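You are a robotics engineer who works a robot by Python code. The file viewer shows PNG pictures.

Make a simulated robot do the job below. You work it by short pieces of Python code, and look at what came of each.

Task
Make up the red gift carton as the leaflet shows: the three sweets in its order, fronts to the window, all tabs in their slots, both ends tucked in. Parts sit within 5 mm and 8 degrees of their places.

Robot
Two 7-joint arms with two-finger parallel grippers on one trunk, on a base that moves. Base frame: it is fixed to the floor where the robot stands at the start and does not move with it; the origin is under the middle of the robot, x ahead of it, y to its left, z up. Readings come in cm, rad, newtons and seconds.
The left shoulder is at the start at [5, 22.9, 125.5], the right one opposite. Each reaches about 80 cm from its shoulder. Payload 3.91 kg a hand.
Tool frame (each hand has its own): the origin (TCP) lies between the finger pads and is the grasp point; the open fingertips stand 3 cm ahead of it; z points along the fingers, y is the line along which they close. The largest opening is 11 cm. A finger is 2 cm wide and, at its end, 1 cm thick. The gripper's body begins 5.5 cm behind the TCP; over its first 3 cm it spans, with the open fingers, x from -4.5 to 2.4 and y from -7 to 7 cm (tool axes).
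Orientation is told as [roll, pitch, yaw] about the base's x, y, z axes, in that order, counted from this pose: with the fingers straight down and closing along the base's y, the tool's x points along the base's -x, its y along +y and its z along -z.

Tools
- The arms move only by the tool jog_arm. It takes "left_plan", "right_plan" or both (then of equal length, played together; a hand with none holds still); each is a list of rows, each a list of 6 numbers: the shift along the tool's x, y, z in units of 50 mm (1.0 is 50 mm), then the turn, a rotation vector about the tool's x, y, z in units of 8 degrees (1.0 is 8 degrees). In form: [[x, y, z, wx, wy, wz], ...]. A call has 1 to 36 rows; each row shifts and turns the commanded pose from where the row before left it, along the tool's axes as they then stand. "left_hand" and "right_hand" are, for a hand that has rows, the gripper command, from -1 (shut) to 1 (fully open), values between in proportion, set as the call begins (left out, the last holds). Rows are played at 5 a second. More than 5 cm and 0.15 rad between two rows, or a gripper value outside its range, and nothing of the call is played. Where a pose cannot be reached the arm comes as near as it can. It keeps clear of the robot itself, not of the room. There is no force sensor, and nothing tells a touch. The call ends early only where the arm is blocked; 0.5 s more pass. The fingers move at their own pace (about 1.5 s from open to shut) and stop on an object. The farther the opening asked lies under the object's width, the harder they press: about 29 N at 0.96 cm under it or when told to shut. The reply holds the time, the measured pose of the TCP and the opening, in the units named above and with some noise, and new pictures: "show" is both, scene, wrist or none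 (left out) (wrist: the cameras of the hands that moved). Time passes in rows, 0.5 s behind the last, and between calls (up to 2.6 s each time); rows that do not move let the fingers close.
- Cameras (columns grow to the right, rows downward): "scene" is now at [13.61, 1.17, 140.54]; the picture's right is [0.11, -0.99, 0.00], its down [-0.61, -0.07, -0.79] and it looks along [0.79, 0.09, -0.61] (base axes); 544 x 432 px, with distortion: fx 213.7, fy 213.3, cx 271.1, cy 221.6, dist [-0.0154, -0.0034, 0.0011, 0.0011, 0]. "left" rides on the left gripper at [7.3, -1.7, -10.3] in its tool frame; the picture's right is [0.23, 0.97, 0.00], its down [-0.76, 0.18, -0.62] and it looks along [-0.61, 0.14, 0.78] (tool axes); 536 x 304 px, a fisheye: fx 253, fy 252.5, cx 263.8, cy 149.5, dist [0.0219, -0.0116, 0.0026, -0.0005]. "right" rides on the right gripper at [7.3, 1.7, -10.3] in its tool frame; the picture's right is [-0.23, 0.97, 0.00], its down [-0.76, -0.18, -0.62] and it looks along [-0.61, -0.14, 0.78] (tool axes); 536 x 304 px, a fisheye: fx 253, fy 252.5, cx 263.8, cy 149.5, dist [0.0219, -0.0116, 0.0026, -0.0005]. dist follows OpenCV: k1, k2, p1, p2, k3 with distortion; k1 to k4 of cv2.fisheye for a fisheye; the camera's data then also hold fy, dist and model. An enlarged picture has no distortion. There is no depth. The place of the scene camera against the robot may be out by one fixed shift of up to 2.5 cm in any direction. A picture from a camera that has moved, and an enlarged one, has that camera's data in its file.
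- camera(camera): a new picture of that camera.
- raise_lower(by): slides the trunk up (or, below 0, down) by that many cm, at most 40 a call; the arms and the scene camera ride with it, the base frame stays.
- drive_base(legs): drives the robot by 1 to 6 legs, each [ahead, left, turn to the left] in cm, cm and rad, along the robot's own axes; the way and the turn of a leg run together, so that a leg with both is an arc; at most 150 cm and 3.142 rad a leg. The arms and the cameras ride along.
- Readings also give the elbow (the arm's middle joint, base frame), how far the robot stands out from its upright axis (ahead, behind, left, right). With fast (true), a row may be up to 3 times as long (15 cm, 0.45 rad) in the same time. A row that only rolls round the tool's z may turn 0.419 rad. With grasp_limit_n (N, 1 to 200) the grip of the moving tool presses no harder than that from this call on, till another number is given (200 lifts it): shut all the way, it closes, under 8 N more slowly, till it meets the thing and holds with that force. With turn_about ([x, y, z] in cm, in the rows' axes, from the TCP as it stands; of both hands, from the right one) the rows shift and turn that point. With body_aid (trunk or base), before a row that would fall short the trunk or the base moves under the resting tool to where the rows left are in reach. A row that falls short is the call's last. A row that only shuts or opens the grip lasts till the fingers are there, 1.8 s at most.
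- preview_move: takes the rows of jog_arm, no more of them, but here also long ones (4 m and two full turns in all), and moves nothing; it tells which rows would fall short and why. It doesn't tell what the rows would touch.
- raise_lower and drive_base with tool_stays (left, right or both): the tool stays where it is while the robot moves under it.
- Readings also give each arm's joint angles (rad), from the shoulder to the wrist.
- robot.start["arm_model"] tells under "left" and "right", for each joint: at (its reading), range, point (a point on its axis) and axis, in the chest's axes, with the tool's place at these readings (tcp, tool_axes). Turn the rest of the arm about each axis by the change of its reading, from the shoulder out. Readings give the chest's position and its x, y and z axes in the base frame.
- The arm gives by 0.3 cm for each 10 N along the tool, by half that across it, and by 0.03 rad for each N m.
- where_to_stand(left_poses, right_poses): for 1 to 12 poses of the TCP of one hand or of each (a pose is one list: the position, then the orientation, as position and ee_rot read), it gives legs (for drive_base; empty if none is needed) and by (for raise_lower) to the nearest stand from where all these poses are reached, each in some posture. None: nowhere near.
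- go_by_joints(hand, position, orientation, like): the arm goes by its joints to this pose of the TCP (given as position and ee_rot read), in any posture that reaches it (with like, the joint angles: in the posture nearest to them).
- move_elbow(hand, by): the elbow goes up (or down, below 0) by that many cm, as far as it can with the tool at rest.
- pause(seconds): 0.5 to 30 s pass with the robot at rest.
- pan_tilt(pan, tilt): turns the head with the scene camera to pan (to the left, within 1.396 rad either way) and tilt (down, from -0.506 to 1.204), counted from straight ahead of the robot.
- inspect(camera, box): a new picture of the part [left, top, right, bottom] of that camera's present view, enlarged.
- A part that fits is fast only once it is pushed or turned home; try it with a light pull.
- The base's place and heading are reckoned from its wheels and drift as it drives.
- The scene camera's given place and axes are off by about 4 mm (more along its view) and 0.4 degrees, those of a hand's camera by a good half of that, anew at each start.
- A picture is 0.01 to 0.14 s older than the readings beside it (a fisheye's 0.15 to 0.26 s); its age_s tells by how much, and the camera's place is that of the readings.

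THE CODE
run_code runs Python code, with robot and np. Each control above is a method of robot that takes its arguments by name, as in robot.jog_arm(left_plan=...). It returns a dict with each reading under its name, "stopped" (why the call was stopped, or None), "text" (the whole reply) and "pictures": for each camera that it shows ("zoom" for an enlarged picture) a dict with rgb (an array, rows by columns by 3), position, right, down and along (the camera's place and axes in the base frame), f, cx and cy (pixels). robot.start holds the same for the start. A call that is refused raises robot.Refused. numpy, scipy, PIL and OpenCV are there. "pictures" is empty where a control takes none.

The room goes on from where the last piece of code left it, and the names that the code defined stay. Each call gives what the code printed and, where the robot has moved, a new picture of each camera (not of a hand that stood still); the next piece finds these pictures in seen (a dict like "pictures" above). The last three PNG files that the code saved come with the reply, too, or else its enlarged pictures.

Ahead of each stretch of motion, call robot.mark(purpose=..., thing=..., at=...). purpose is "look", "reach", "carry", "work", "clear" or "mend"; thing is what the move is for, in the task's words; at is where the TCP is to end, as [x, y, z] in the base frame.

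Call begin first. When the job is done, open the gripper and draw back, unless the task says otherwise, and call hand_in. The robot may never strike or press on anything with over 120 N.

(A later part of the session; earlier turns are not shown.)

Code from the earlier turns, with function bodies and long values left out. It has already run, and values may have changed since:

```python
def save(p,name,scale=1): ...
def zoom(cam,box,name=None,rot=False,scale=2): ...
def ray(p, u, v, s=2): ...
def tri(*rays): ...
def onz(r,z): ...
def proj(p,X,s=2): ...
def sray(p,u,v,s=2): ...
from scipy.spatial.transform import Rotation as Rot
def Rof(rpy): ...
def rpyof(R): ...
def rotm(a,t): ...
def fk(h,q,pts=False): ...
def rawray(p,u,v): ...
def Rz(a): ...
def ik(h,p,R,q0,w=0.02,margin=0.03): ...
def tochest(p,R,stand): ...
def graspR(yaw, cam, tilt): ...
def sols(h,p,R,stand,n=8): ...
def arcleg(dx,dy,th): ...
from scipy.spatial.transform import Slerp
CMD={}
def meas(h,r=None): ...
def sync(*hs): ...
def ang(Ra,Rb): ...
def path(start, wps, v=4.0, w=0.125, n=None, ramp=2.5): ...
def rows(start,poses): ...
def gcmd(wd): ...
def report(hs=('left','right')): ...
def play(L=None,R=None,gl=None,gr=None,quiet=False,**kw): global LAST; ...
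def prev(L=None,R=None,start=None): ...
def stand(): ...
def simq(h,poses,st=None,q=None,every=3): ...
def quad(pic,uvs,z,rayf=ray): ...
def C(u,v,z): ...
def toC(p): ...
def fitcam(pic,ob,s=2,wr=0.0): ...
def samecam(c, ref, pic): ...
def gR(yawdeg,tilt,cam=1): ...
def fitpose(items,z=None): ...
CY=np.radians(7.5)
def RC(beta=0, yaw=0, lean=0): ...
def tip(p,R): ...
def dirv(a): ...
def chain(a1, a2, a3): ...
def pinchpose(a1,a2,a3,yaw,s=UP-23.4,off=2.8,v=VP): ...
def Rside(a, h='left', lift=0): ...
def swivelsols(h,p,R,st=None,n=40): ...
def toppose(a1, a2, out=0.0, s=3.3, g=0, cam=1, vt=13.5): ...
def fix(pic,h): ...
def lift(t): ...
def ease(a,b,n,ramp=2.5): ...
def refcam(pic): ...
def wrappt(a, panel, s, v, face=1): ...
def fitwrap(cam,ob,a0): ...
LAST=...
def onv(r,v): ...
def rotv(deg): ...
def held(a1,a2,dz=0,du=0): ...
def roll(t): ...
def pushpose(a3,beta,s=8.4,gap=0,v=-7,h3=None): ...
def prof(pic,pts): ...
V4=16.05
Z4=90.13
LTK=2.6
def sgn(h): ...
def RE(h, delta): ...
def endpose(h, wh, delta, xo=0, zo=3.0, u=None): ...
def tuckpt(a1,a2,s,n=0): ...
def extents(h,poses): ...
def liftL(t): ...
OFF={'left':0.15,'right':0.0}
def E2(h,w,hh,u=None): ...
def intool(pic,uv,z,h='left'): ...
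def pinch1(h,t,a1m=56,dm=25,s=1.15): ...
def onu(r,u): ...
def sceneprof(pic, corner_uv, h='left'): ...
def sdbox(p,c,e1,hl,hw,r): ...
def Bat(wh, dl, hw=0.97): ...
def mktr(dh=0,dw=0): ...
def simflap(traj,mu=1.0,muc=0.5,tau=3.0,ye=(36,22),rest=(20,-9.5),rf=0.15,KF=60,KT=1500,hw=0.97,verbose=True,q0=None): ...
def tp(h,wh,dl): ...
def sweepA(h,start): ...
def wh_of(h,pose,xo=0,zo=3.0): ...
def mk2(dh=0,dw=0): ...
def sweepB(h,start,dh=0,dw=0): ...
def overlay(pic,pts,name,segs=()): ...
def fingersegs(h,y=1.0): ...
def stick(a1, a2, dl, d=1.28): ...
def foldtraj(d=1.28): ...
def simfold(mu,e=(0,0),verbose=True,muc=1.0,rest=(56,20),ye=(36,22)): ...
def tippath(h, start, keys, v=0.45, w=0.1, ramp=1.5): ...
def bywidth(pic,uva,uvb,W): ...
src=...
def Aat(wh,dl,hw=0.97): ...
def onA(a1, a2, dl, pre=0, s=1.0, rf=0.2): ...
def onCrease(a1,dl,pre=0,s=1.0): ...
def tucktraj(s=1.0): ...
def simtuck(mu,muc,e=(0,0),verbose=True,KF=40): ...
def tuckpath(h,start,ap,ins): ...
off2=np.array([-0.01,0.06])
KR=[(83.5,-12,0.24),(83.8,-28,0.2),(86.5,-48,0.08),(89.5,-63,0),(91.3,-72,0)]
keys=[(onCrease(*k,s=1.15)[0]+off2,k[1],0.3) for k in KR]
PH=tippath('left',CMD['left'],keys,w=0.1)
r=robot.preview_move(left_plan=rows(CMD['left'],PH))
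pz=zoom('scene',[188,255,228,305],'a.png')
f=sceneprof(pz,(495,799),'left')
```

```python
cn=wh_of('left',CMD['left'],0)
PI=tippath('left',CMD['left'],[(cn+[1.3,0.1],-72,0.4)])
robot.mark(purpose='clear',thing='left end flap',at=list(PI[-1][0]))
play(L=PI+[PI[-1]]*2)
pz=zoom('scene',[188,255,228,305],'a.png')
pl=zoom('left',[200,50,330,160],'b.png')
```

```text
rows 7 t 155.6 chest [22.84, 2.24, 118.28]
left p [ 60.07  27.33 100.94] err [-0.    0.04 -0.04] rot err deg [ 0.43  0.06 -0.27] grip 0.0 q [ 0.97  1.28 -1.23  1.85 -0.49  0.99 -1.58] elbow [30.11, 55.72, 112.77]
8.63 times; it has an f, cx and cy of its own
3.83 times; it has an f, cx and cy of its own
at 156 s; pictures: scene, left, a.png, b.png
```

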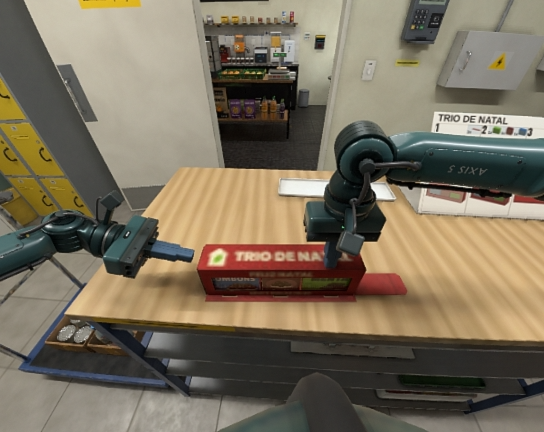

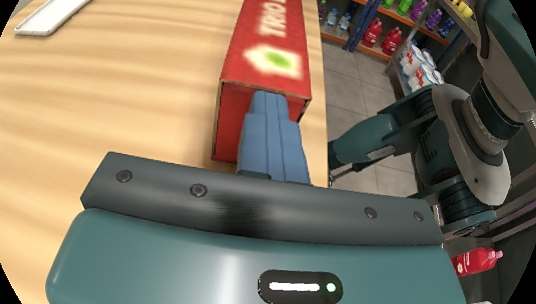

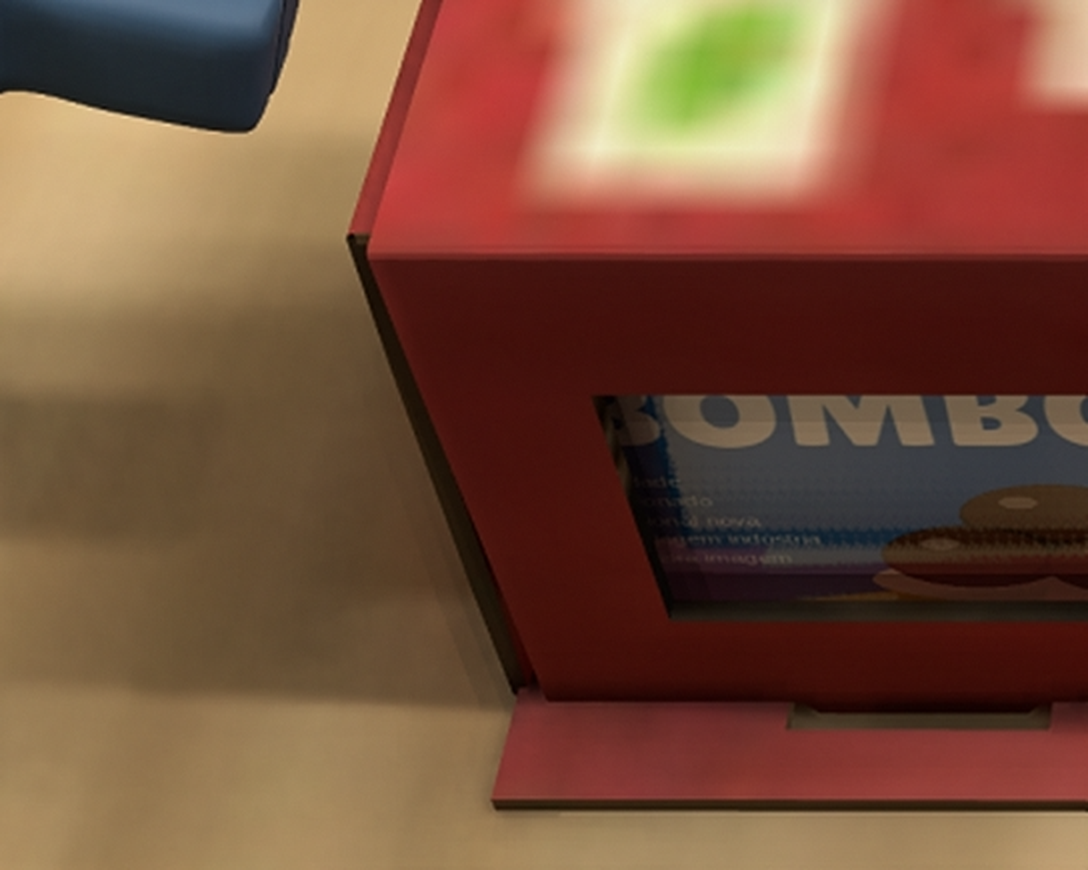

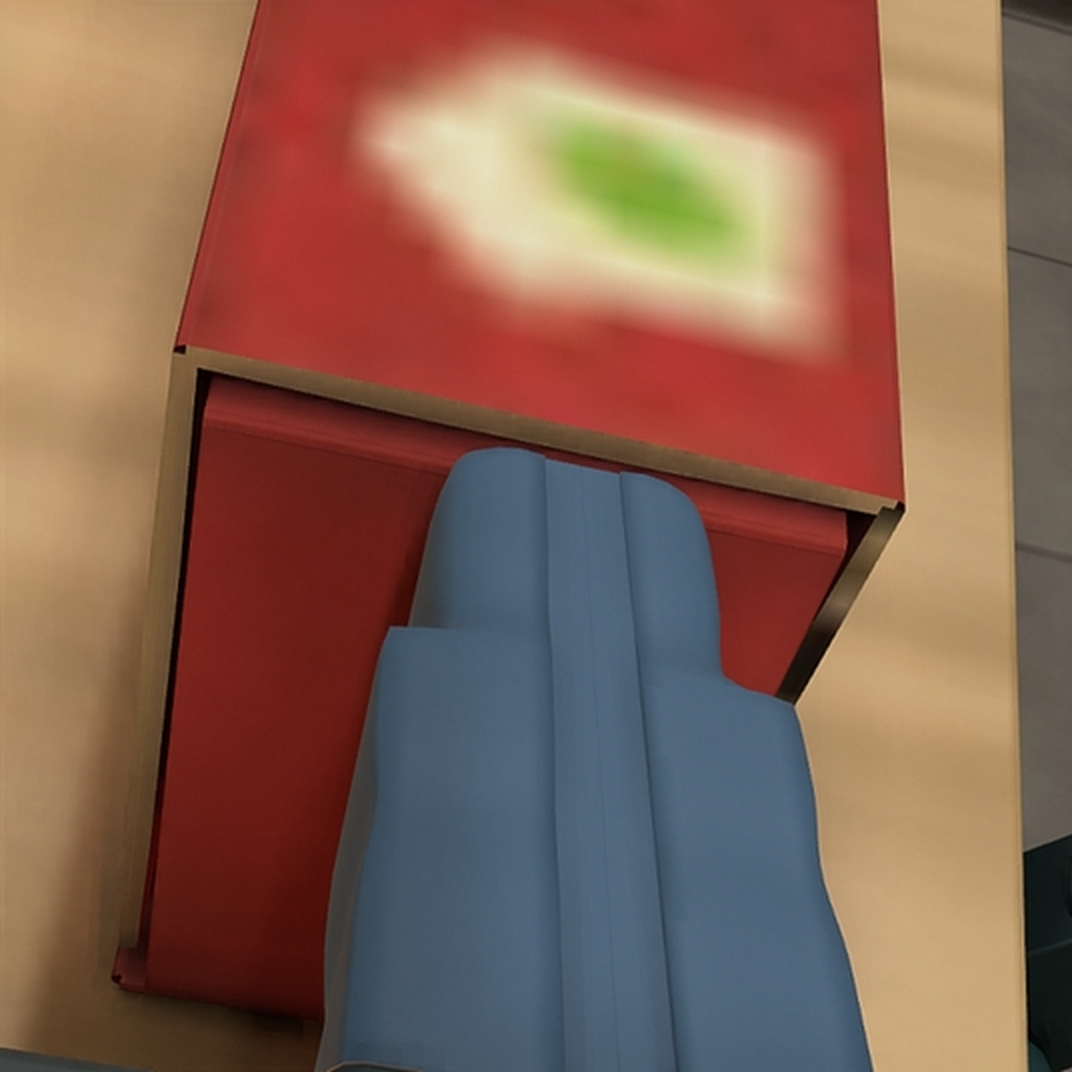

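```python
cn=wh_of('left',CMD['left'],0)
PJ=tippath('left',CMD['left'],[(*Aat((0.75,9.4),-82),0.4),(*Aat((0.45,8.9),-87),0.3),(*Aat((-0.38,8.9),-87),0.3)],w=0.08)
print([tuple(float(x) for x in wh_of('left',P,0.97).round(2)) for P in PJ])
r=robot.preview_move(left_plan=rows(CMD['left'],PJ));print(r['text'])
if 'every row is in reach' in r['text']:
    robot.mark(purpose='reach',thing='left end flap',at=list(PJ[-1][0]))
    play(L=PJ,gl=6.2)
    pz=zoom('scene',[178,245,228,305],'a.png')
    pl=zoom('left',[170,50,380,160],'b.png')
```

```text
[(0.81, 10.69), (0.82, 10.25), (0.8, 9.86), (0.77, 9.53), (0.7, 9.22), (0.55, 8.95), (0.35, 8.9), (0.07, 8.9), (-0.26, 8.9), (-0.38, 8.9)]
every row is in reach
rows 10 t 158.1 chest [22.84, 2.24, 118.28]
left p [60.19 26.12 98.23] err [-0.05  0.1   0.01] rot err deg [ 0.33 -0.19 -0.1 ] grip 6.2 q [ 0.76  1.18 -1.18  1.73 -0.23  1.03 -1.9 ] elbow [31.03, 54.55, 108.87]
7.19 times; it has an f, cx and cy of its own
2.28 times; it has an f, cx and cy of its own
at 158 s; pictures: scene, left, a.png, b.png
```

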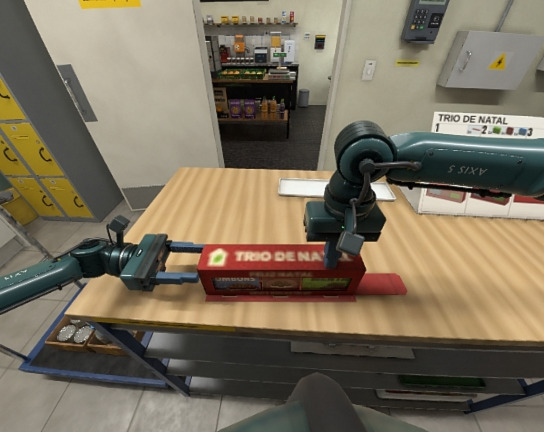

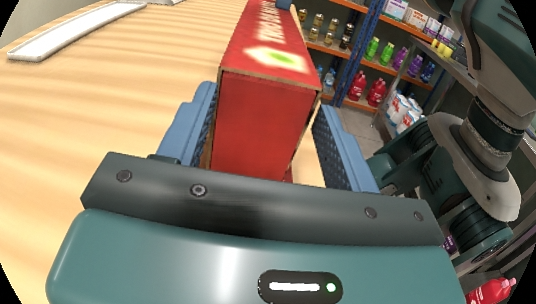

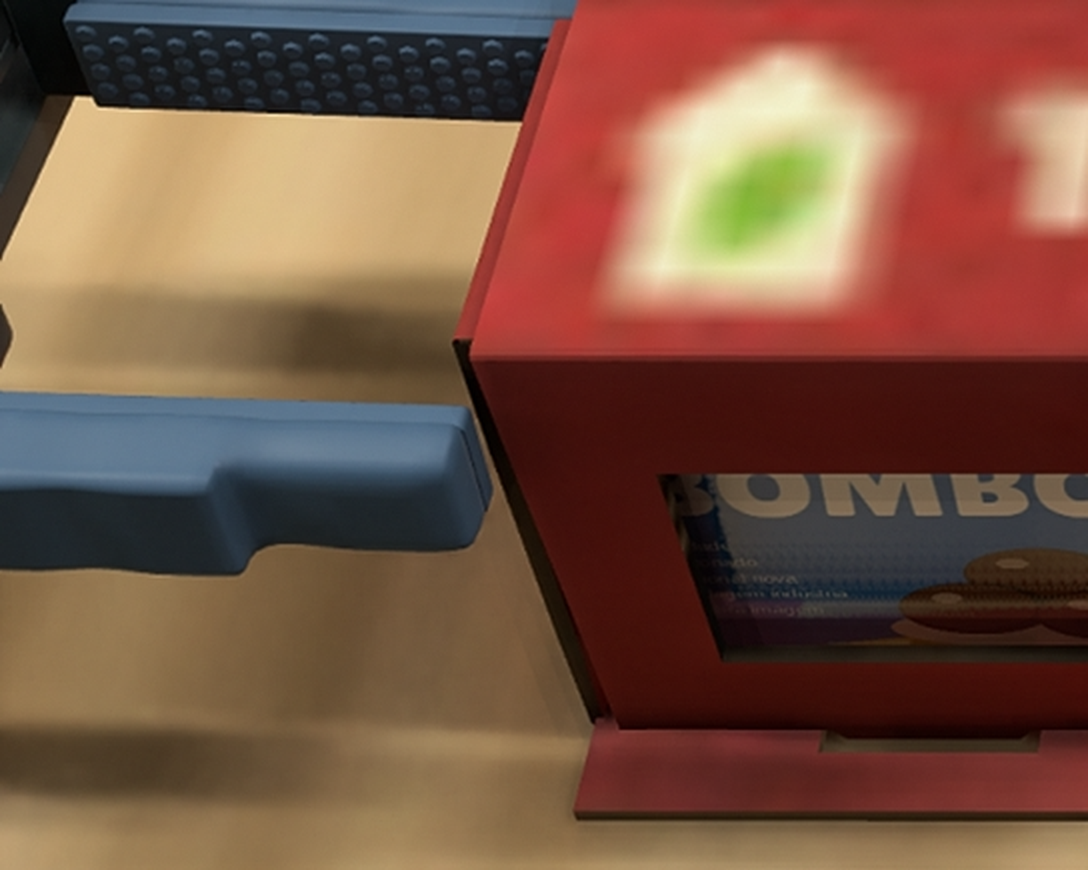

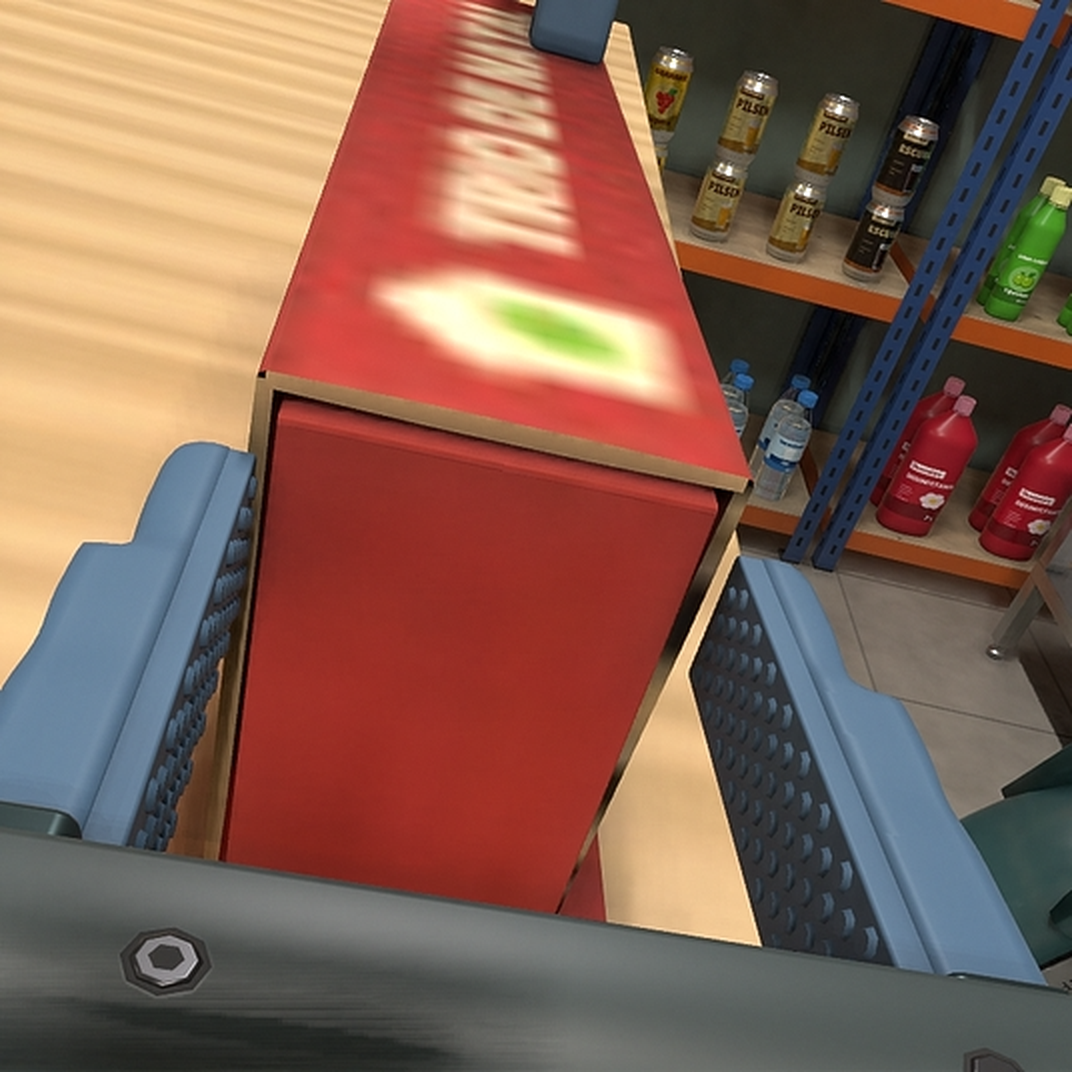

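```python
f=sceneprof(pz,(575,812),'left')
print('finger inner top',f((467,406),1.0).round(2),'inner bottom',f((493,483),1.0).round(2),'flap top',f((454,342),1.5).round(2),'A',wh_of('left',meas('left'),0.97))
p0,R0_=CMD['left'];U=Rz(CY)@np.array([1.,0,0])
robot.mark(purpose='work',thing='left end flap',at=list(p0+U*0.12))
play(L=[(p0+U*0.06,R0_)]+[(p0+U*0.12,R0_)]*4,gl=4.8,grasp_limit_n=1.5)
pl=zoom('left',[170,50,380,160],'b.png')
```

```text
finger inner top [-0.11  8.74] inner bottom [-0.07  7.  ] flap top [0.03 9.44] A [-0.28  8.9 ]
rows 5 t 159.8 chest [22.84, 2.25, 118.28]
left p [60.57 26.13 98.21] err [ 0.21  0.09 -0.01] rot err deg [ 0.33 -0.23 -0.1 ] grip 5.56 q [ 0.76  1.18 -1.18  1.72 -0.23  1.03 -1.9 ] elbow [31.02, 54.49, 108.94]
2.28 times; it has an f, cx and cy of its own
at 160 s; pictures: scene, left, b.png
```

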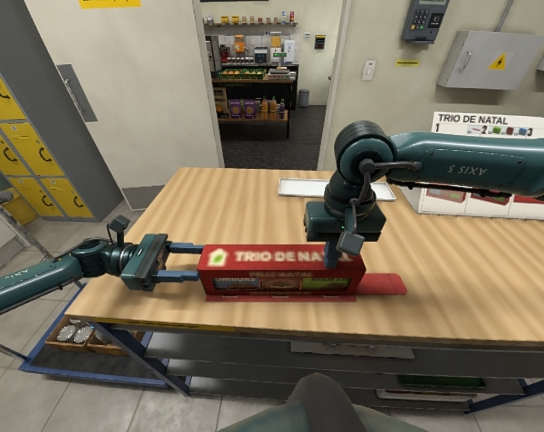

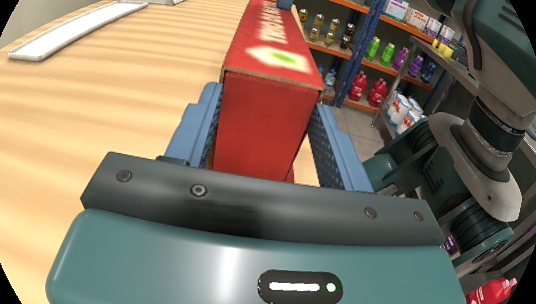

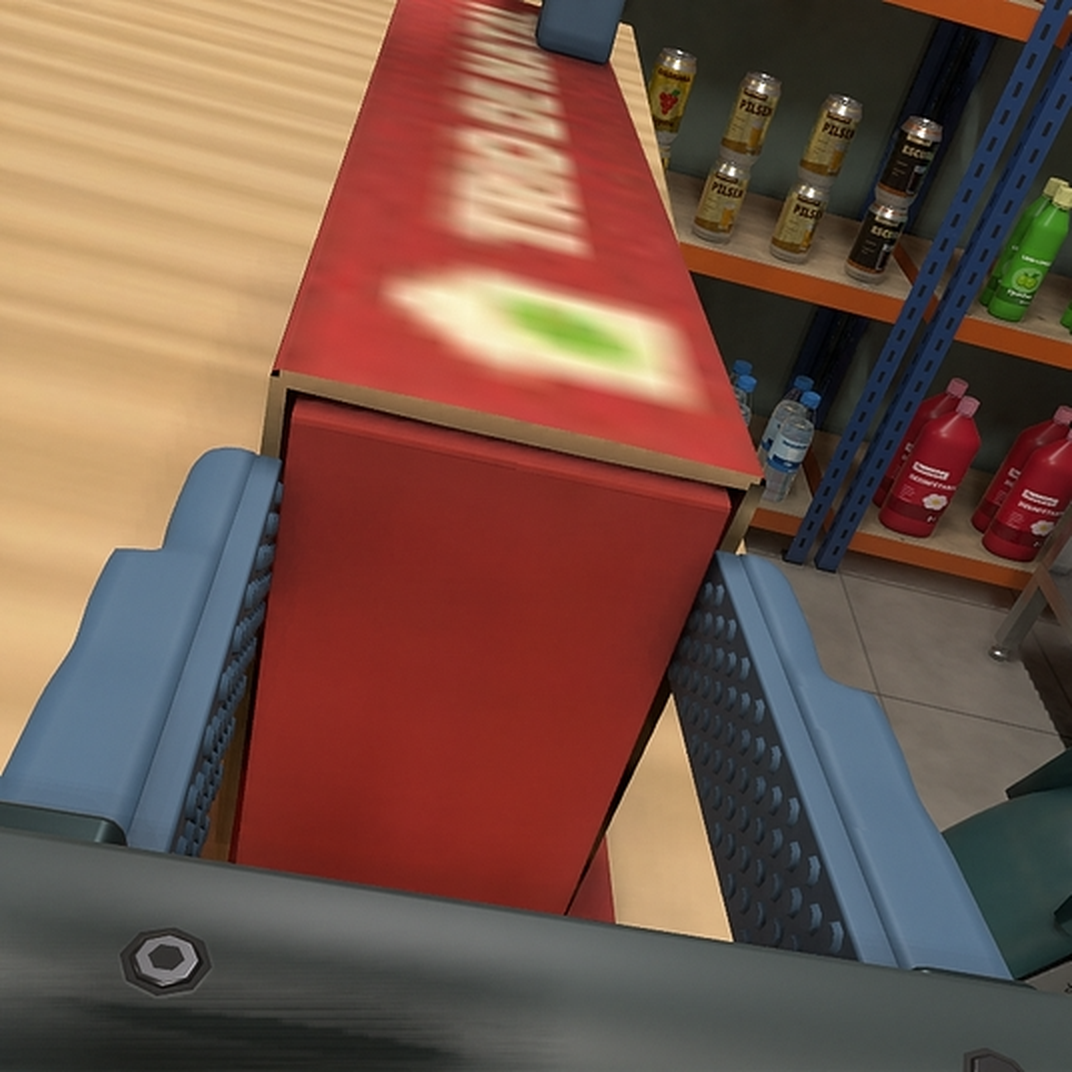

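```python
p0,R0_=CMD['left'];V=Rz(CY)@np.array([0,1.,0])
robot.mark(purpose='work',thing='left end flap',at=list(p0+V*0.5))
play(L=[(p0+V*d,R0_) for d in ease(0,0.5,4)])
pl=zoom('left',[170,50,380,160],'b.png')
pz=zoom('scene',[178,245,228,305],'a.png')
```

```text
rows 4 t 161.5 chest [22.84, 2.24, 118.28]
left p [60.3  26.6  98.12] err [ 0.01  0.07 -0.1 ] rot err deg [ 0.26 -0.03 -0.16] grip 4.64 q [ 0.76  1.19 -1.18  1.71 -0.23  1.05 -1.9 ] elbow [31.33, 54.94, 109.14]
2.28 times; it has an f, cx and cy of its own
7.19 times; it has an f, cx and cy of its own
at 162 s; pictures: scene, left, b.png, a.png
```

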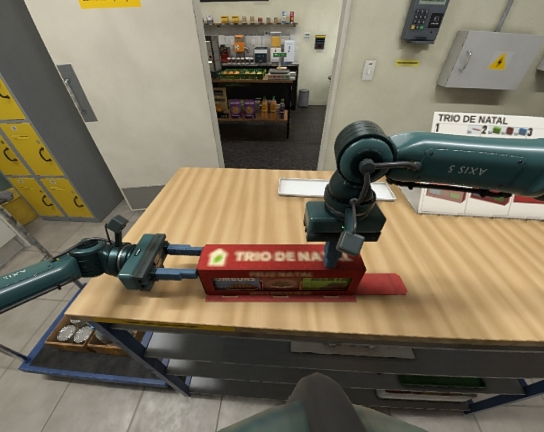

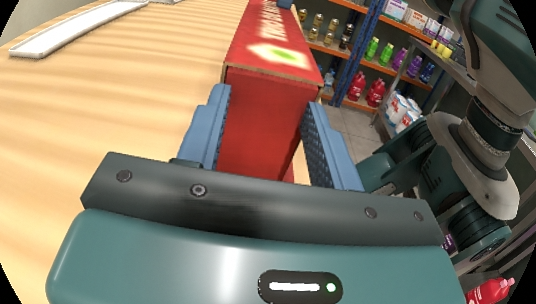

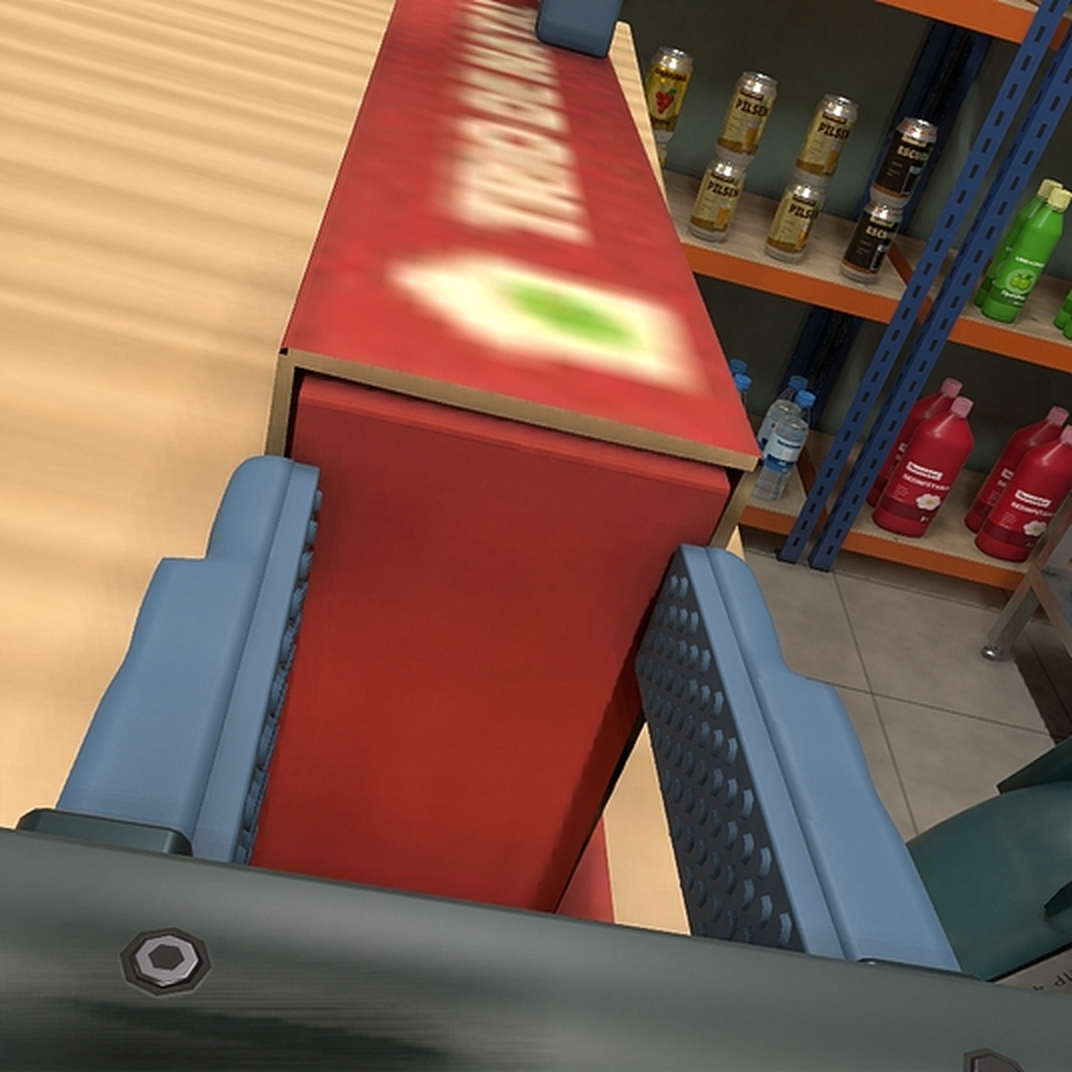

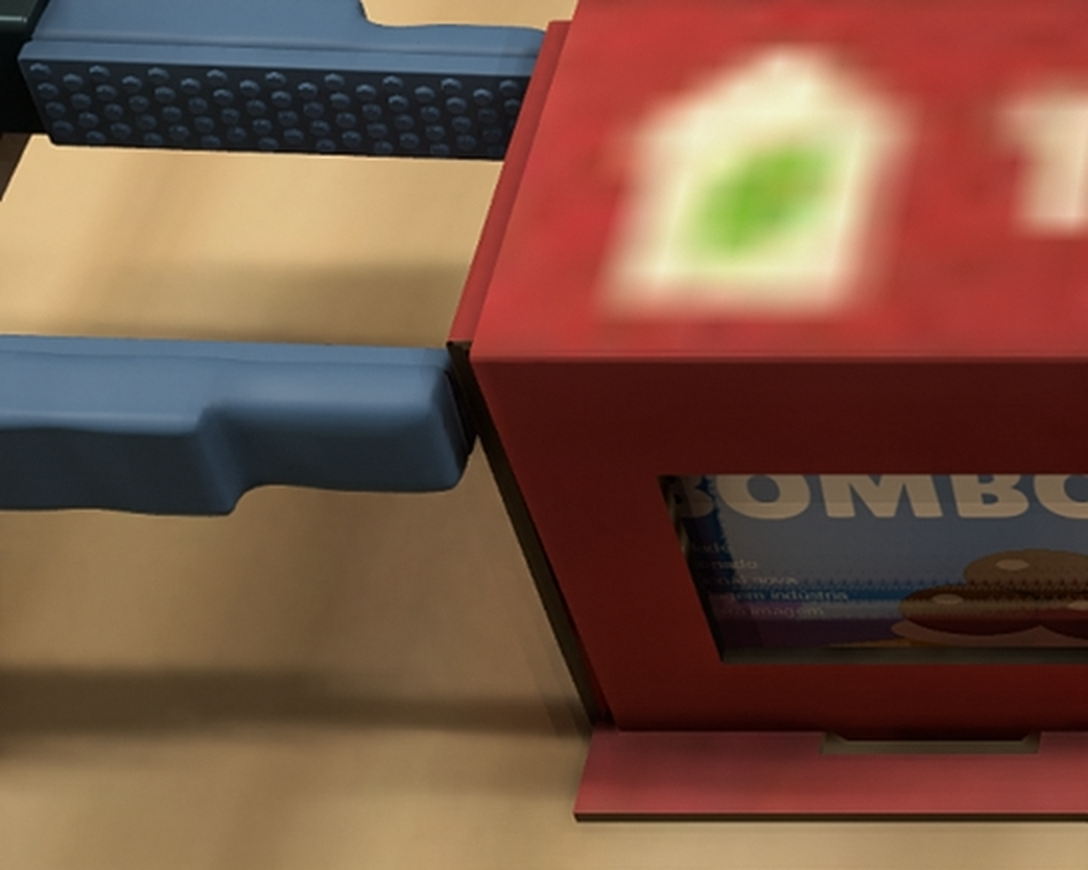

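```python
pzr=zoom('scene',[310,225,420,315],'a.png')
def Aface(a1,a2,dl,d=1.55):
    # tongue's tip bears on the fingers' inner face, d above corner A
    z=np.array([np.sin(np.radians(dl)),-np.cos(np.radians(dl))]);return Aat(tuckpt(a1,a2,LTK,0.13)+d*z,dl)
def foldR(a10=9,f0=21,d=1.55,s=1.14):
    a20=a10+f0
    T=[Aface(a10,a20,8,d)];T=[(T[0][0]+np.array([0.7,0.1]),8)]+T
    T+=[Aface(a10+3,a20+22,8,d),Aface(a10+7,78,8,d),Aface(a10+13,98,8,d)]
    T+=[onA(40,125,7,0.0,s=s+0.02),onA(56,152,5,0.08,s=s+0.01),onA(67,173,3,0.18,s=s),onA(71.5,181,2,0.22,s=s)]
    return T
T=foldR()
for c,dl in T: print((c+0.97*np.array([-np.cos(np.radians(dl)),-np.sin(np.radians(dl))])).round(2),dl)
src2=src.replace('def simflap2(','def simflap3(').replace('r0=np.maximum(r0,0.5*ang_)','r0=np.maximum(r0,np.array([0.71*(ang_[0]-0.49),0.5*ang_[1]]))');exec(src2)
for mu,e,rest in ((0.9,(0,0),(9,21)),(0.5,(0,0),(9,21)),(0.9,(0.2,0.2),(9,21)),(0.9,(-0.2,-0.2),(9,21)),(0.9,(0,0),(9,10))):
    print('mu',mu,e,rest)
    o=simflap3([(c+np.array(e),dl) for c,dl in foldR(*rest)],mu=mu,muc=0.1,tau=3.0,ye=(40,40),rest=rest,rf=0.2,KF=60,verbose=True)
```

```text
4.78 times; it has an f, cx and cy of its own
[12.52  1.22] 8
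[11.82  1.12] 8
[11.11  2.39] 8
[9.92 3.57] 8
[8.7  4.58] 8
[6.75 6.79] 7
[4.35 8.25] 5
[2.52 8.72] 3
[1.77 8.81] 2
mu 0.9 (0, 0) (9, 21)
1 a [ 9. 30.] tip [11.54  2.77] rest [ 9. 21.] F 0.0 []
2 a [11. 52.] tip [10.84  3.83] rest [ 9. 21.] F 1.8 ['t2F']
3 a [15. 78.] tip [9.62 4.96] rest [ 9. 32.] F 2.3 ['t2F']
4 a [21. 99.] tip [8.38 5.93] rest [ 9. 39.] F 2.4 ['t2F', 'A2']
5 a [ 38. 124.] tip [5.96 7.91] rest [ 9. 44.] F 3.1 ['A2']
6 a [ 54. 152.] tip [3.19 8.86] rest [19. 49.] F 3.2 ['A2']
7 a [ 66. 176.] tip [1.25 8.76] rest [27. 55.] F 3.6 ['A2']
8 a [ 70. 185.] tip [0.58 8.62] rest [30. 57.] F 7.2 ['c2F', 'A2']
mu 0.5 (0, 0) (9, 21)
1 a [ 9. 30.] tip [11.54  2.77] rest [ 9. 21.] F 0.0 []
2 a [ 8. 52.] tip [10.9   3.39] rest [ 9. 22.] F 1.9 ['t2F']
3 a [12. 79.] tip [9.69 4.49] rest [ 9. 34.] F 2.3 ['t2F']
4 a [ 18. 101.] tip [8.43 5.43] rest [ 9. 42.] F 2.9 ['A2']
5 a [ 31. 125.] tip [6.61 6.93] rest [ 9. 47.] F 2.6 ['A2']
6 a [15. 64.] tip [10.2   4.77] rest [ 9. 48.] F 3.7 []
7 a [ 9. 57.] tip [10.68  3.69] rest [ 9. 48.] F 0 []
8 a [ 9. 57.] tip [10.69  3.67] rest [ 9. 48.] F 0 []
mu 0.9 (0.2, 0.2) (9, 21)
1 a [ 9. 30.] tip [11.54  2.77] rest [ 9. 21.] F 0 []
2 a [ 9. 44.] tip [11.15  3.3 ] rest [ 9. 21.] F 1.6 ['t2F']
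3 a [12. 74.] tip [9.93 4.43] rest [ 9. 31.] F 2.3 ['t2F']
4 a [17. 96.] tip [8.7  5.39] rest [ 9. 39.] F 2.4 ['t2F', 'A2']
5 a [ 34. 118.] tip [6.62 7.52] rest [ 9. 42.] F 2.3 ['A2']
6 a [ 50. 141.] tip [4.09 8.8 ] rest [15. 46.] F 2.4 ['A2']
7 a [ 60. 160.] tip [2.2  9.07] rest [23. 50.] F 2.0 ['A2']
8 a [ 65. 168.] tip [1.44 9.08] rest [26. 51.] F 2.1 ['A2']
mu 0.9 (-0.2, -0.2) (9, 21)
1 a [ 6. 41.] tip [11.31  2.73] rest [ 9. 21.] F 3.0 ['t2F']
2 a [11. 59.] tip [10.58  3.96] rest [ 9. 24.] F 1.9 ['t2F']
3 a [16. 83.] tip [9.37 5.1 ] rest [ 9. 34.] F 2.3 ['t2F']
4 a [ 22. 107.] tip [7.94 6.02] rest [ 9. 42.] F 4.3 ['A2']
5 a [ 40. 138.] tip [5.31 7.73] rest [ 9. 50.] F 4.0 ['A2']
6 a [ 57. 171.] tip [2.56 8.3 ] rest [21. 57.] F 5.0 ['A2']
7 a [ 68. 195.] tip [1.   8.03] rest [28. 64.] F 15.9 ['c2F', 'c1F', 'A2']
8 a [ 73. 204.] tip [0.44 7.91] rest [32. 66.] F 26.0 ['c2F', 'c1F', 'A2']
mu 0.9 (0, 0) (9, 10)
1 a [ 9. 19.] tip [11.74  2.32] rest [ 9. 10.] F 0.0 ['t2F']
2 a [11. 40.] tip [11.19  3.56] rest [ 9. 14.] F 1.9 ['t2F']
3 a [15. 78.] tip [9.61 5.04] rest [ 9. 31.] F 2.4 ['t2F']
4 a [21. 98.] tip [8.38 6.  ] rest [ 9. 38.] F 2.4 ['t2F', 'A2']
5 a [ 38. 124.] tip [5.93 7.97] rest [ 9. 44.] F 3.2 ['A2']
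6 a [ 55. 152.] tip [3.12 8.89] rest [19. 49.] F 3.4 ['A2']
7 a [ 66. 177.] tip [1.18 8.74] rest [27. 55.] F 3.8 ['A2']
8 a [ 71. 186.] tip [0.52 8.58] rest [30. 58.] F 8.5 ['c2F', 'A2']
at 162 s; pictures: a.png
```

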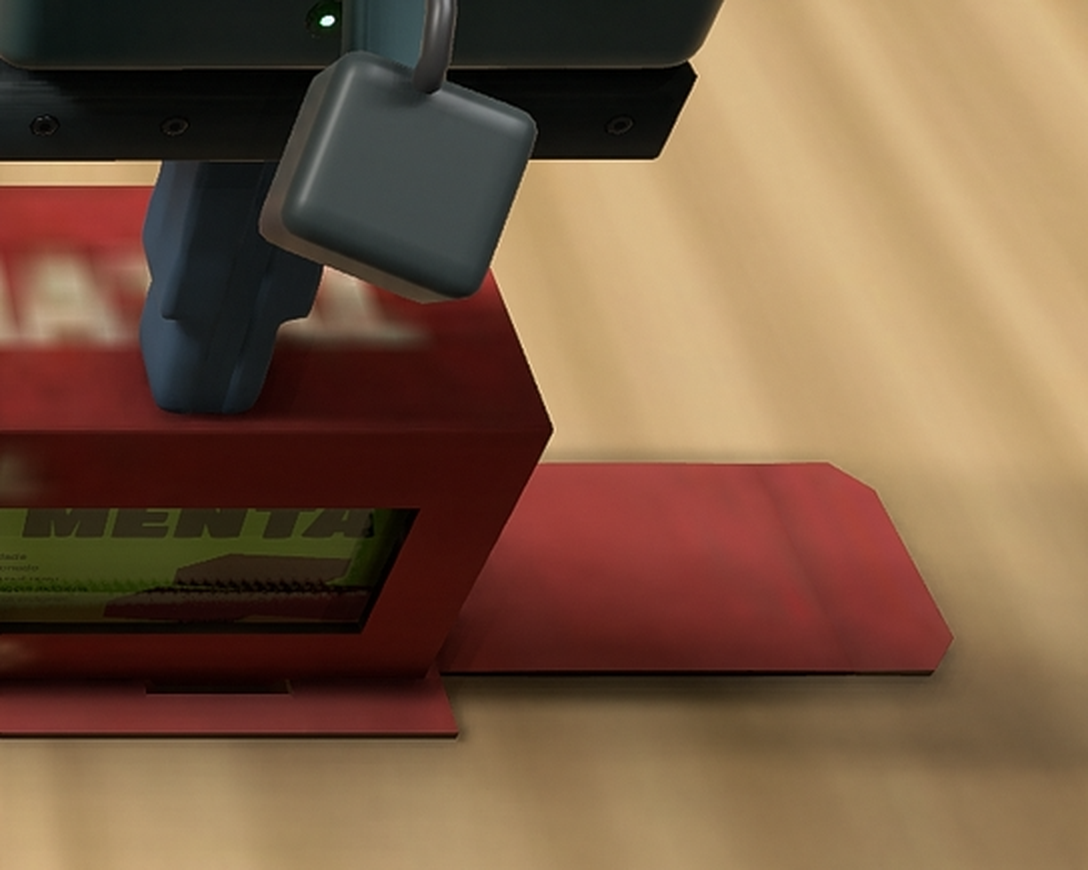

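```python
f=sceneprof(pzr,(458,732),'right')
for nm,uv,u in [('finger tip left',(158,405),1.5),('finger tip right',(257,405),1.5),('top corner',(553,429),1.15),('chamfer start front',(933,670),1.5),('tip front',(953,637),2.25),('tip back',(877,491),6.25),('chamfer back',(829,463),7.0),('crease front',(853,669),1.5)]:
    print(nm,f(uv,u).round(2))
c=refcam(pzr);print('corner',onz(ray(c,458,732),0),'chamfer',onz(ray(c,933,670),0),onz(ray(c,829,463),0))
print('right TCP',toC(meas('right')[0]), toC(CMD['right'][0]))
def camlow(h,P):
    pts=[P[0]+P[1]@np.array([x,-1.7*sgn(h)+y,z]) for x,z in ((9.4,-9.0),(5.3,-11.6)) for y in (-2.3,2.3)]
    c=np.array([toC(x) for x in pts]);i=c[:,2].argmin();return (sgn(h)*c[i,1]-V4).round(1),(c[i,2]-Z4).round(1)
D0=-40
def pinch2(h,a1,a2,s=1.2,dn=0.2):
    # corner B sits dn below the tongue's mid-plane, s from the crease; the hand turns with the tongue
    return endpose(h,tuckpt(a1,a2,s,dn),D0+a2,xo=-0.97)
KP=[(0,0),(1,20),(4,45),(15,57),(28,60),(42,60)]
for k in KP:
    P=pinch2('right',*k);print(k,toC(P[0]).round(1),'cam low',camlow('right',P))
OFF['right']=0.2
hov=endpose('right',(10.9,2.8),D0,xo=-0.97)
p0,R0_=CMD['right']
PK=path(CMD['right'],[(p0+[0,-0.3,2.0],R0_,1.5),(C(3.5,-19.5,105.5),Slerp([0,1],Rot.from_matrix([R0_,hov[1]]))(0.55).as_matrix()),(C(4.25,-28.0,100.5),Slerp([0,1],Rot.from_matrix([R0_,hov[1]]))(0.93).as_matrix()),hov],v=4,w=0.135)
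print(len(PK));q=simq('right',PK+[pinch2('right',*k) for k in KP],every=2)
extents('right',PK[::2])
```

```text
finger tip left [-7.99  9.96]
finger tip right [-6.06  9.95]
top corner [-0.31  9.62]
chamfer start front [11.29  0.  ]
tip front [12.07  0.13]
tip back [12.21  0.03]
chamfer back [11.33  0.13]
crease front [9.45 0.07]
corner [ -0.12 -16.23   0.  ] chamfer [  1.31 -27.43   0.  ] [  6.88 -27.56   0.  ]
right TCP [  2.31  -9.15 103.  ] [  2.3   -9.24 102.72]
(0, 0) [  4.3 -27.8  92.9] cam low (np.float64(15.2), np.float64(15.0))
(1, 20) [  4.3 -26.8  93.7] cam low (np.float64(5.0), np.float64(15.2))
(4, 45) [  4.2 -25.2  94.4] cam low (np.float64(-1.0), np.float64(12.4))
(15, 57) [  4.3 -24.1  96. ] cam low (np.float64(-3.5), np.float64(11.8))
(28, 60) [  4.2 -23.2  98. ] cam low (np.float64(-4.8), np.float64(13.1))
(42, 60) [  4.2 -21.9  99.8] cam low (np.float64(-6.1), np.float64(15.0))
17
0 [ 61.96  -1.96 103.07] [ 1.69  0.59 -1.58  2.   -1.46  1.58 -1.73] 0.0 [ 59.12 -31.89 121.44]
2 [ 61.98  -2.42 104.82] [ 1.71  0.61 -1.55  2.   -1.4   1.6  -1.71] 0.0 [ 58.76 -32.52 122.09]
4 [ 62.44  -4.36 105.19] [ 1.69  0.71 -1.52  1.98 -1.32  1.57 -1.59] 0.0 [ 57.36 -35.42 121.33]
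6 [ 63.29  -7.46 105.41] [ 1.66  0.85 -1.5   1.97 -1.24  1.53 -1.5 ] 0.0 [ 55.02 -39.01 120.46]
8 [ 64.21 -10.87 105.49] [ 1.64  0.99 -1.49  1.95 -1.17  1.49 -1.43] 0.0 [ 52.13 -42.26 119.66]
10 [ 65.05 -14.39 105.09] [ 1.6   1.13 -1.49  1.92 -1.1   1.43 -1.36] 0.0 [ 48.93 -44.97 118.89]
12 [ 65.96 -18.46 103.07] [ 1.54  1.26 -1.51  1.88 -1.04  1.36 -1.34] 0.0 [ 45.45 -47.18 118.02]
14 [ 66.36 -20.46  99.36] [ 1.45  1.34 -1.56  1.85 -0.99  1.21 -1.29] 0.0 [ 43.18 -48.27 117.2 ]
16 [ 66.38 -20.63  95.85] [ 1.38  1.34 -1.6   1.83 -0.98  1.1  -1.31] 0.0 [ 43.   -48.32 116.51]
18 [ 66.2  -19.26  93.67] [ 1.46  1.23 -1.66  1.95 -1.4   1.18 -0.92] 0.01 [ 46.19 -46.72 116.73]
20 [ 65.86 -16.67  96.05] [ 1.64  0.85 -1.78  2.02 -1.72  1.68 -0.41] 0.0 [ 55.07 -39.04 119.27]
22 [ 65.56 -14.42  99.85] [ 1.7   0.76 -1.75  2.01 -1.64  1.78 -0.35] 0.0 [ 56.59 -36.72 121.08]
[  2.3  -9.3 103.1] min z 100.1 min|v| below 101 4.6
[  2.3  -9.7 104.8] min z 101.7 min|v| below 101 None
[  2.5 -11.7 105.2] min z 101.8 min|v| below 101 None
[  2.9 -14.9 105.4] min z 101.9 min|v| below 101 None
[  3.4 -18.4 105.5] min z 102.0 min|v| below 101 None
[  3.7 -22.  105.1] min z 101.8 min|v| below 101 None
[  4.1 -26.1 103.1] min z 100.2 min|v| below 101 23.1
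[  4.3 -28.2  99.4] min z 96.9 min|v| below 101 26.0
[  4.3 -28.3  95.9] min z 93.6 min|v| below 101 26.4
at 162 s; pictures: none, as the robot has not moved
```

```python
OFF['right']=0.3;UF=4.2
hov=endpose('right',(10.7,2.2),D0,xo=-0.97)
p0,R0_=CMD['right'];SL=Slerp([0,1],Rot.from_matrix([R0_,hov[1]]))
PK=path(CMD['right'],[(p0+[0,-0.4,2.0],SL(0.04).as_matrix(),1.5),(C(3.5,-19.5,105.3),SL(0.55).as_matrix()),(C(4.2,-27.5,100.5),SL(0.88).as_matrix()),hov],v=4,w=0.135)
r=robot.preview_move(right_plan=rows(CMD['right'],PK));print(len(PK),r['text'])
if 'every row is in reach' in r['text']:
    robot.mark(purpose='reach',thing='tongue of the right end flap',at=list(PK[-1][0]))
    play(R=PK,gr=7.4,grasp_limit_n=22)
    pzr=zoom('scene',[330,235,440,325],'a.png')
    prr=zoom('right',[150,30,390,200],'b.png')
```

```text
16 every row is in reach
rows 16 t 165.1 chest [22.76, 2.28, 118.47]
right p [ 66.4  -20.56  95.06] err [ 0.08 -0.02 -0.19] rot err deg [0.26 0.17 0.22] grip 7.44 q [ 1.3   1.34 -1.54  1.82 -1.    1.1  -1.33] elbow [43.06, -48.29, 116.09]
4.76 times; it has an f, cx and cy of its own
1.91 times; it has an f, cx and cy of its own
at 165 s; pictures: scene, right, a.png, b.png
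```

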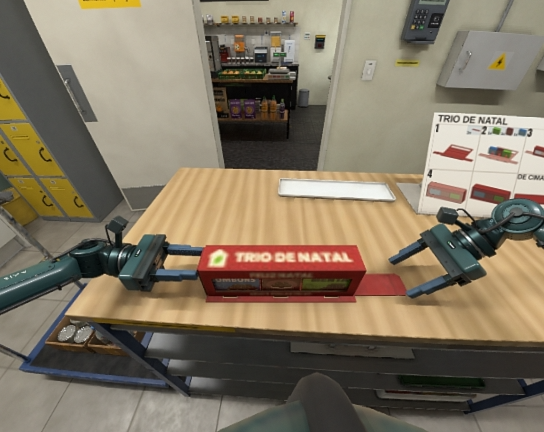

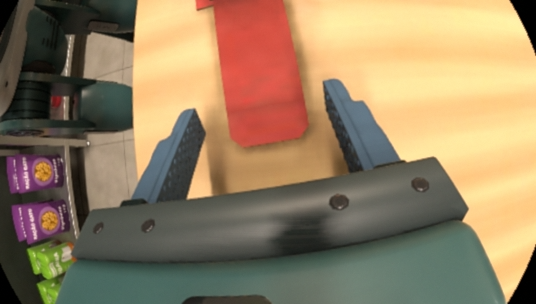

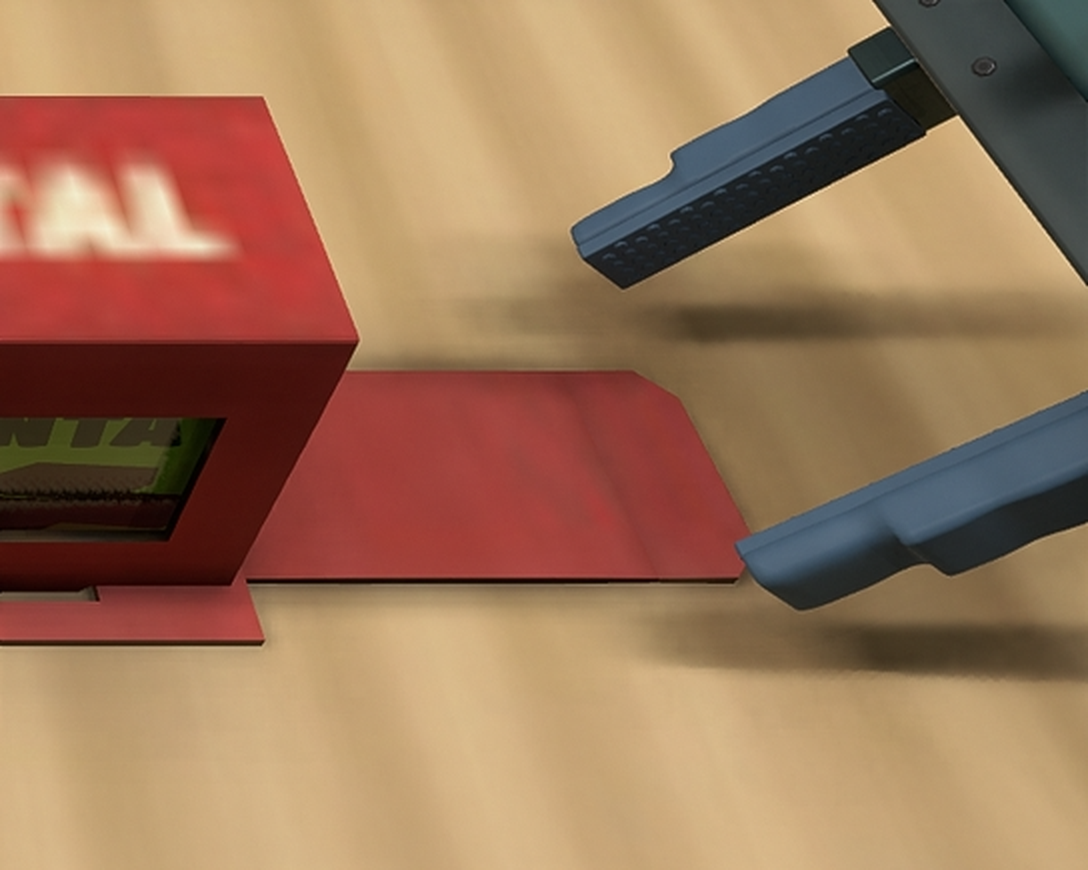

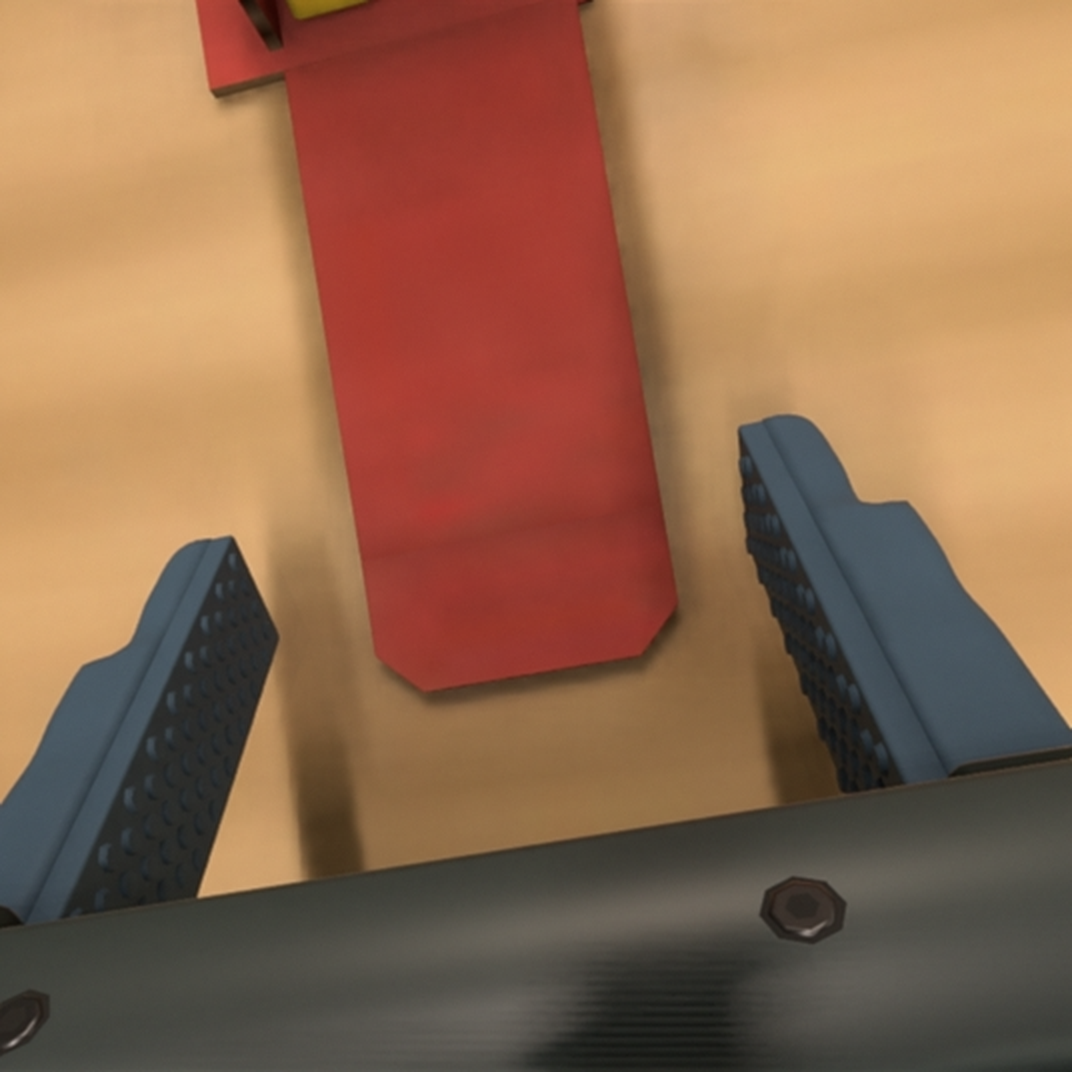

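```python
p_,R_=meas('right');gw=LAST['right_grip_width']/2
print('cam in tool',R_.T@(np.array(prr['position'])-p_))
print([intool(prr,uv,3.0,'right').round(2) for uv in [(232,537),(739,428),(278,637)]],gw)
e=np.mean([intool(prr,(232,537),3.0,'right')-[1.0,-gw],intool(prr,(739,428),3.0,'right')-[1.0,gw],intool(prr,(278,637),3.0,'right')-[-1.0,-gw]],axis=0);print('bias',e)
pc=dict(prr);pc['position']=np.array(prr['position'])-R_@np.array([*e,0])
for nm,uv in [('chamfer front',(375,654)),('chamfer back',(678,606)),('tip front',(425,691)),('tip back',(642,654)),('hinge front',(286,70)),('base corner',(213,91))]:
    print(nm,toC(onz(ray(pc,*uv),90.26)).round(2),toC(onz(ray(fix(prr,'right'),*uv),90.26)).round(2))
print('by width',bywidth(pc,(678,606),(375,654),5.48))
f=sceneprof(pzr,(264,639),'right')
print('scene: back pad B',f((623,289),4.15+gw).round(2),'A',f((577,250),4.15+gw).round(2),'front pad A',f((736,546),4.15-gw).round(2),'arm A',wh_of('right',(p_,R_),1.0).round(2),'B',wh_of('right',(p_,R_),-1.0).round(2))
```

```text
cam in tool [  7.16   1.71 -10.26]
[array([ 0.95, -4.05]), array([0.92, 3.74]), array([-0.99, -4.06])] 3.72
bias [-0.04 -0.22]
chamfer front [  1.5  -27.44  90.26] [  1.42 -27.64  90.26]
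chamfer back [  7.07 -27.62  90.26] [  6.94 -27.82  90.26]
tip front [  2.31 -28.28  90.26] [  2.23 -28.48  90.26]
tip back [  6.3  -28.34  90.26] [  6.18 -28.53  90.26]
hinge front [  1.69 -16.22  90.26] [  1.62 -16.52  90.26]
base corner [  0.21 -16.22  90.26] [  0.14 -16.52  90.26]
by width (array([  7.05, -27.65,  90.55]), array([  1.58, -27.47,  90.56]))
scene: back pad B [10.65  2.27] A [8.96 3.79] front pad A [9.44 3.17] arm A [9.22 3.29] B [10.74  1.99]
at 165 s; pictures: none, as the robot has not moved
```

```python
def E2(h,w,hh,u=None):
    uu=(4.33-0.01*w if h=='right' else 4.25) if u is None else u
    return C(uu,sgn(h)*(V4+OFF[h]+w),Z4+hh)
PL=path(CMD['right'],[(*pinch2('right',0,0,dn=0.15),0.7)],v=0.7)
robot.mark(purpose='reach',thing='tongue of the right end flap',at=list(PL[-1][0]))
play(R=PL,gr=6.5)
print('B',wh_of('right',meas('right'),-1.0))
if abs(wh_of('right',meas('right'),-1.0)[1]+0.13)<0.14:
    play(R=[PL[-1]]*3,gr=4.4,grasp_limit_n=22)
    print('B',wh_of('right',meas('right'),-1.0))
pzr=zoom('scene',[350,255,430,320],'a.png')
prr=zoom('right',[170,50,370,180],'b.png')
```

```text
rows 6 t 166.5 chest [22.71, 2.29, 118.48]
right p [ 66.37 -20.46  92.84] err [ 0.04 -0.03 -0.06] rot err deg [0.38 0.09 0.09] grip 6.52 q [ 1.26  1.32 -1.56  1.8  -1.    1.05 -1.36] elbow [43.41, -47.99, 115.67]
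B [10.63 -0.22]
rows 3 t 167.9 chest [22.74, 2.31, 118.56]
right p [ 66.35 -20.5   92.85] err [ 0.02 -0.07 -0.05] rot err deg [0.27 0.08 0.2 ] grip 5.48 q [ 1.26  1.32 -1.56  1.8  -1.    1.06 -1.36] elbow [43.63, -47.96, 115.89]
B [10.68 -0.22]
6.59 times; it has an f, cx and cy of its own
2.41 times; it has an f, cx and cy of its own
at 168 s; pictures: scene, right, a.png, b.png
```

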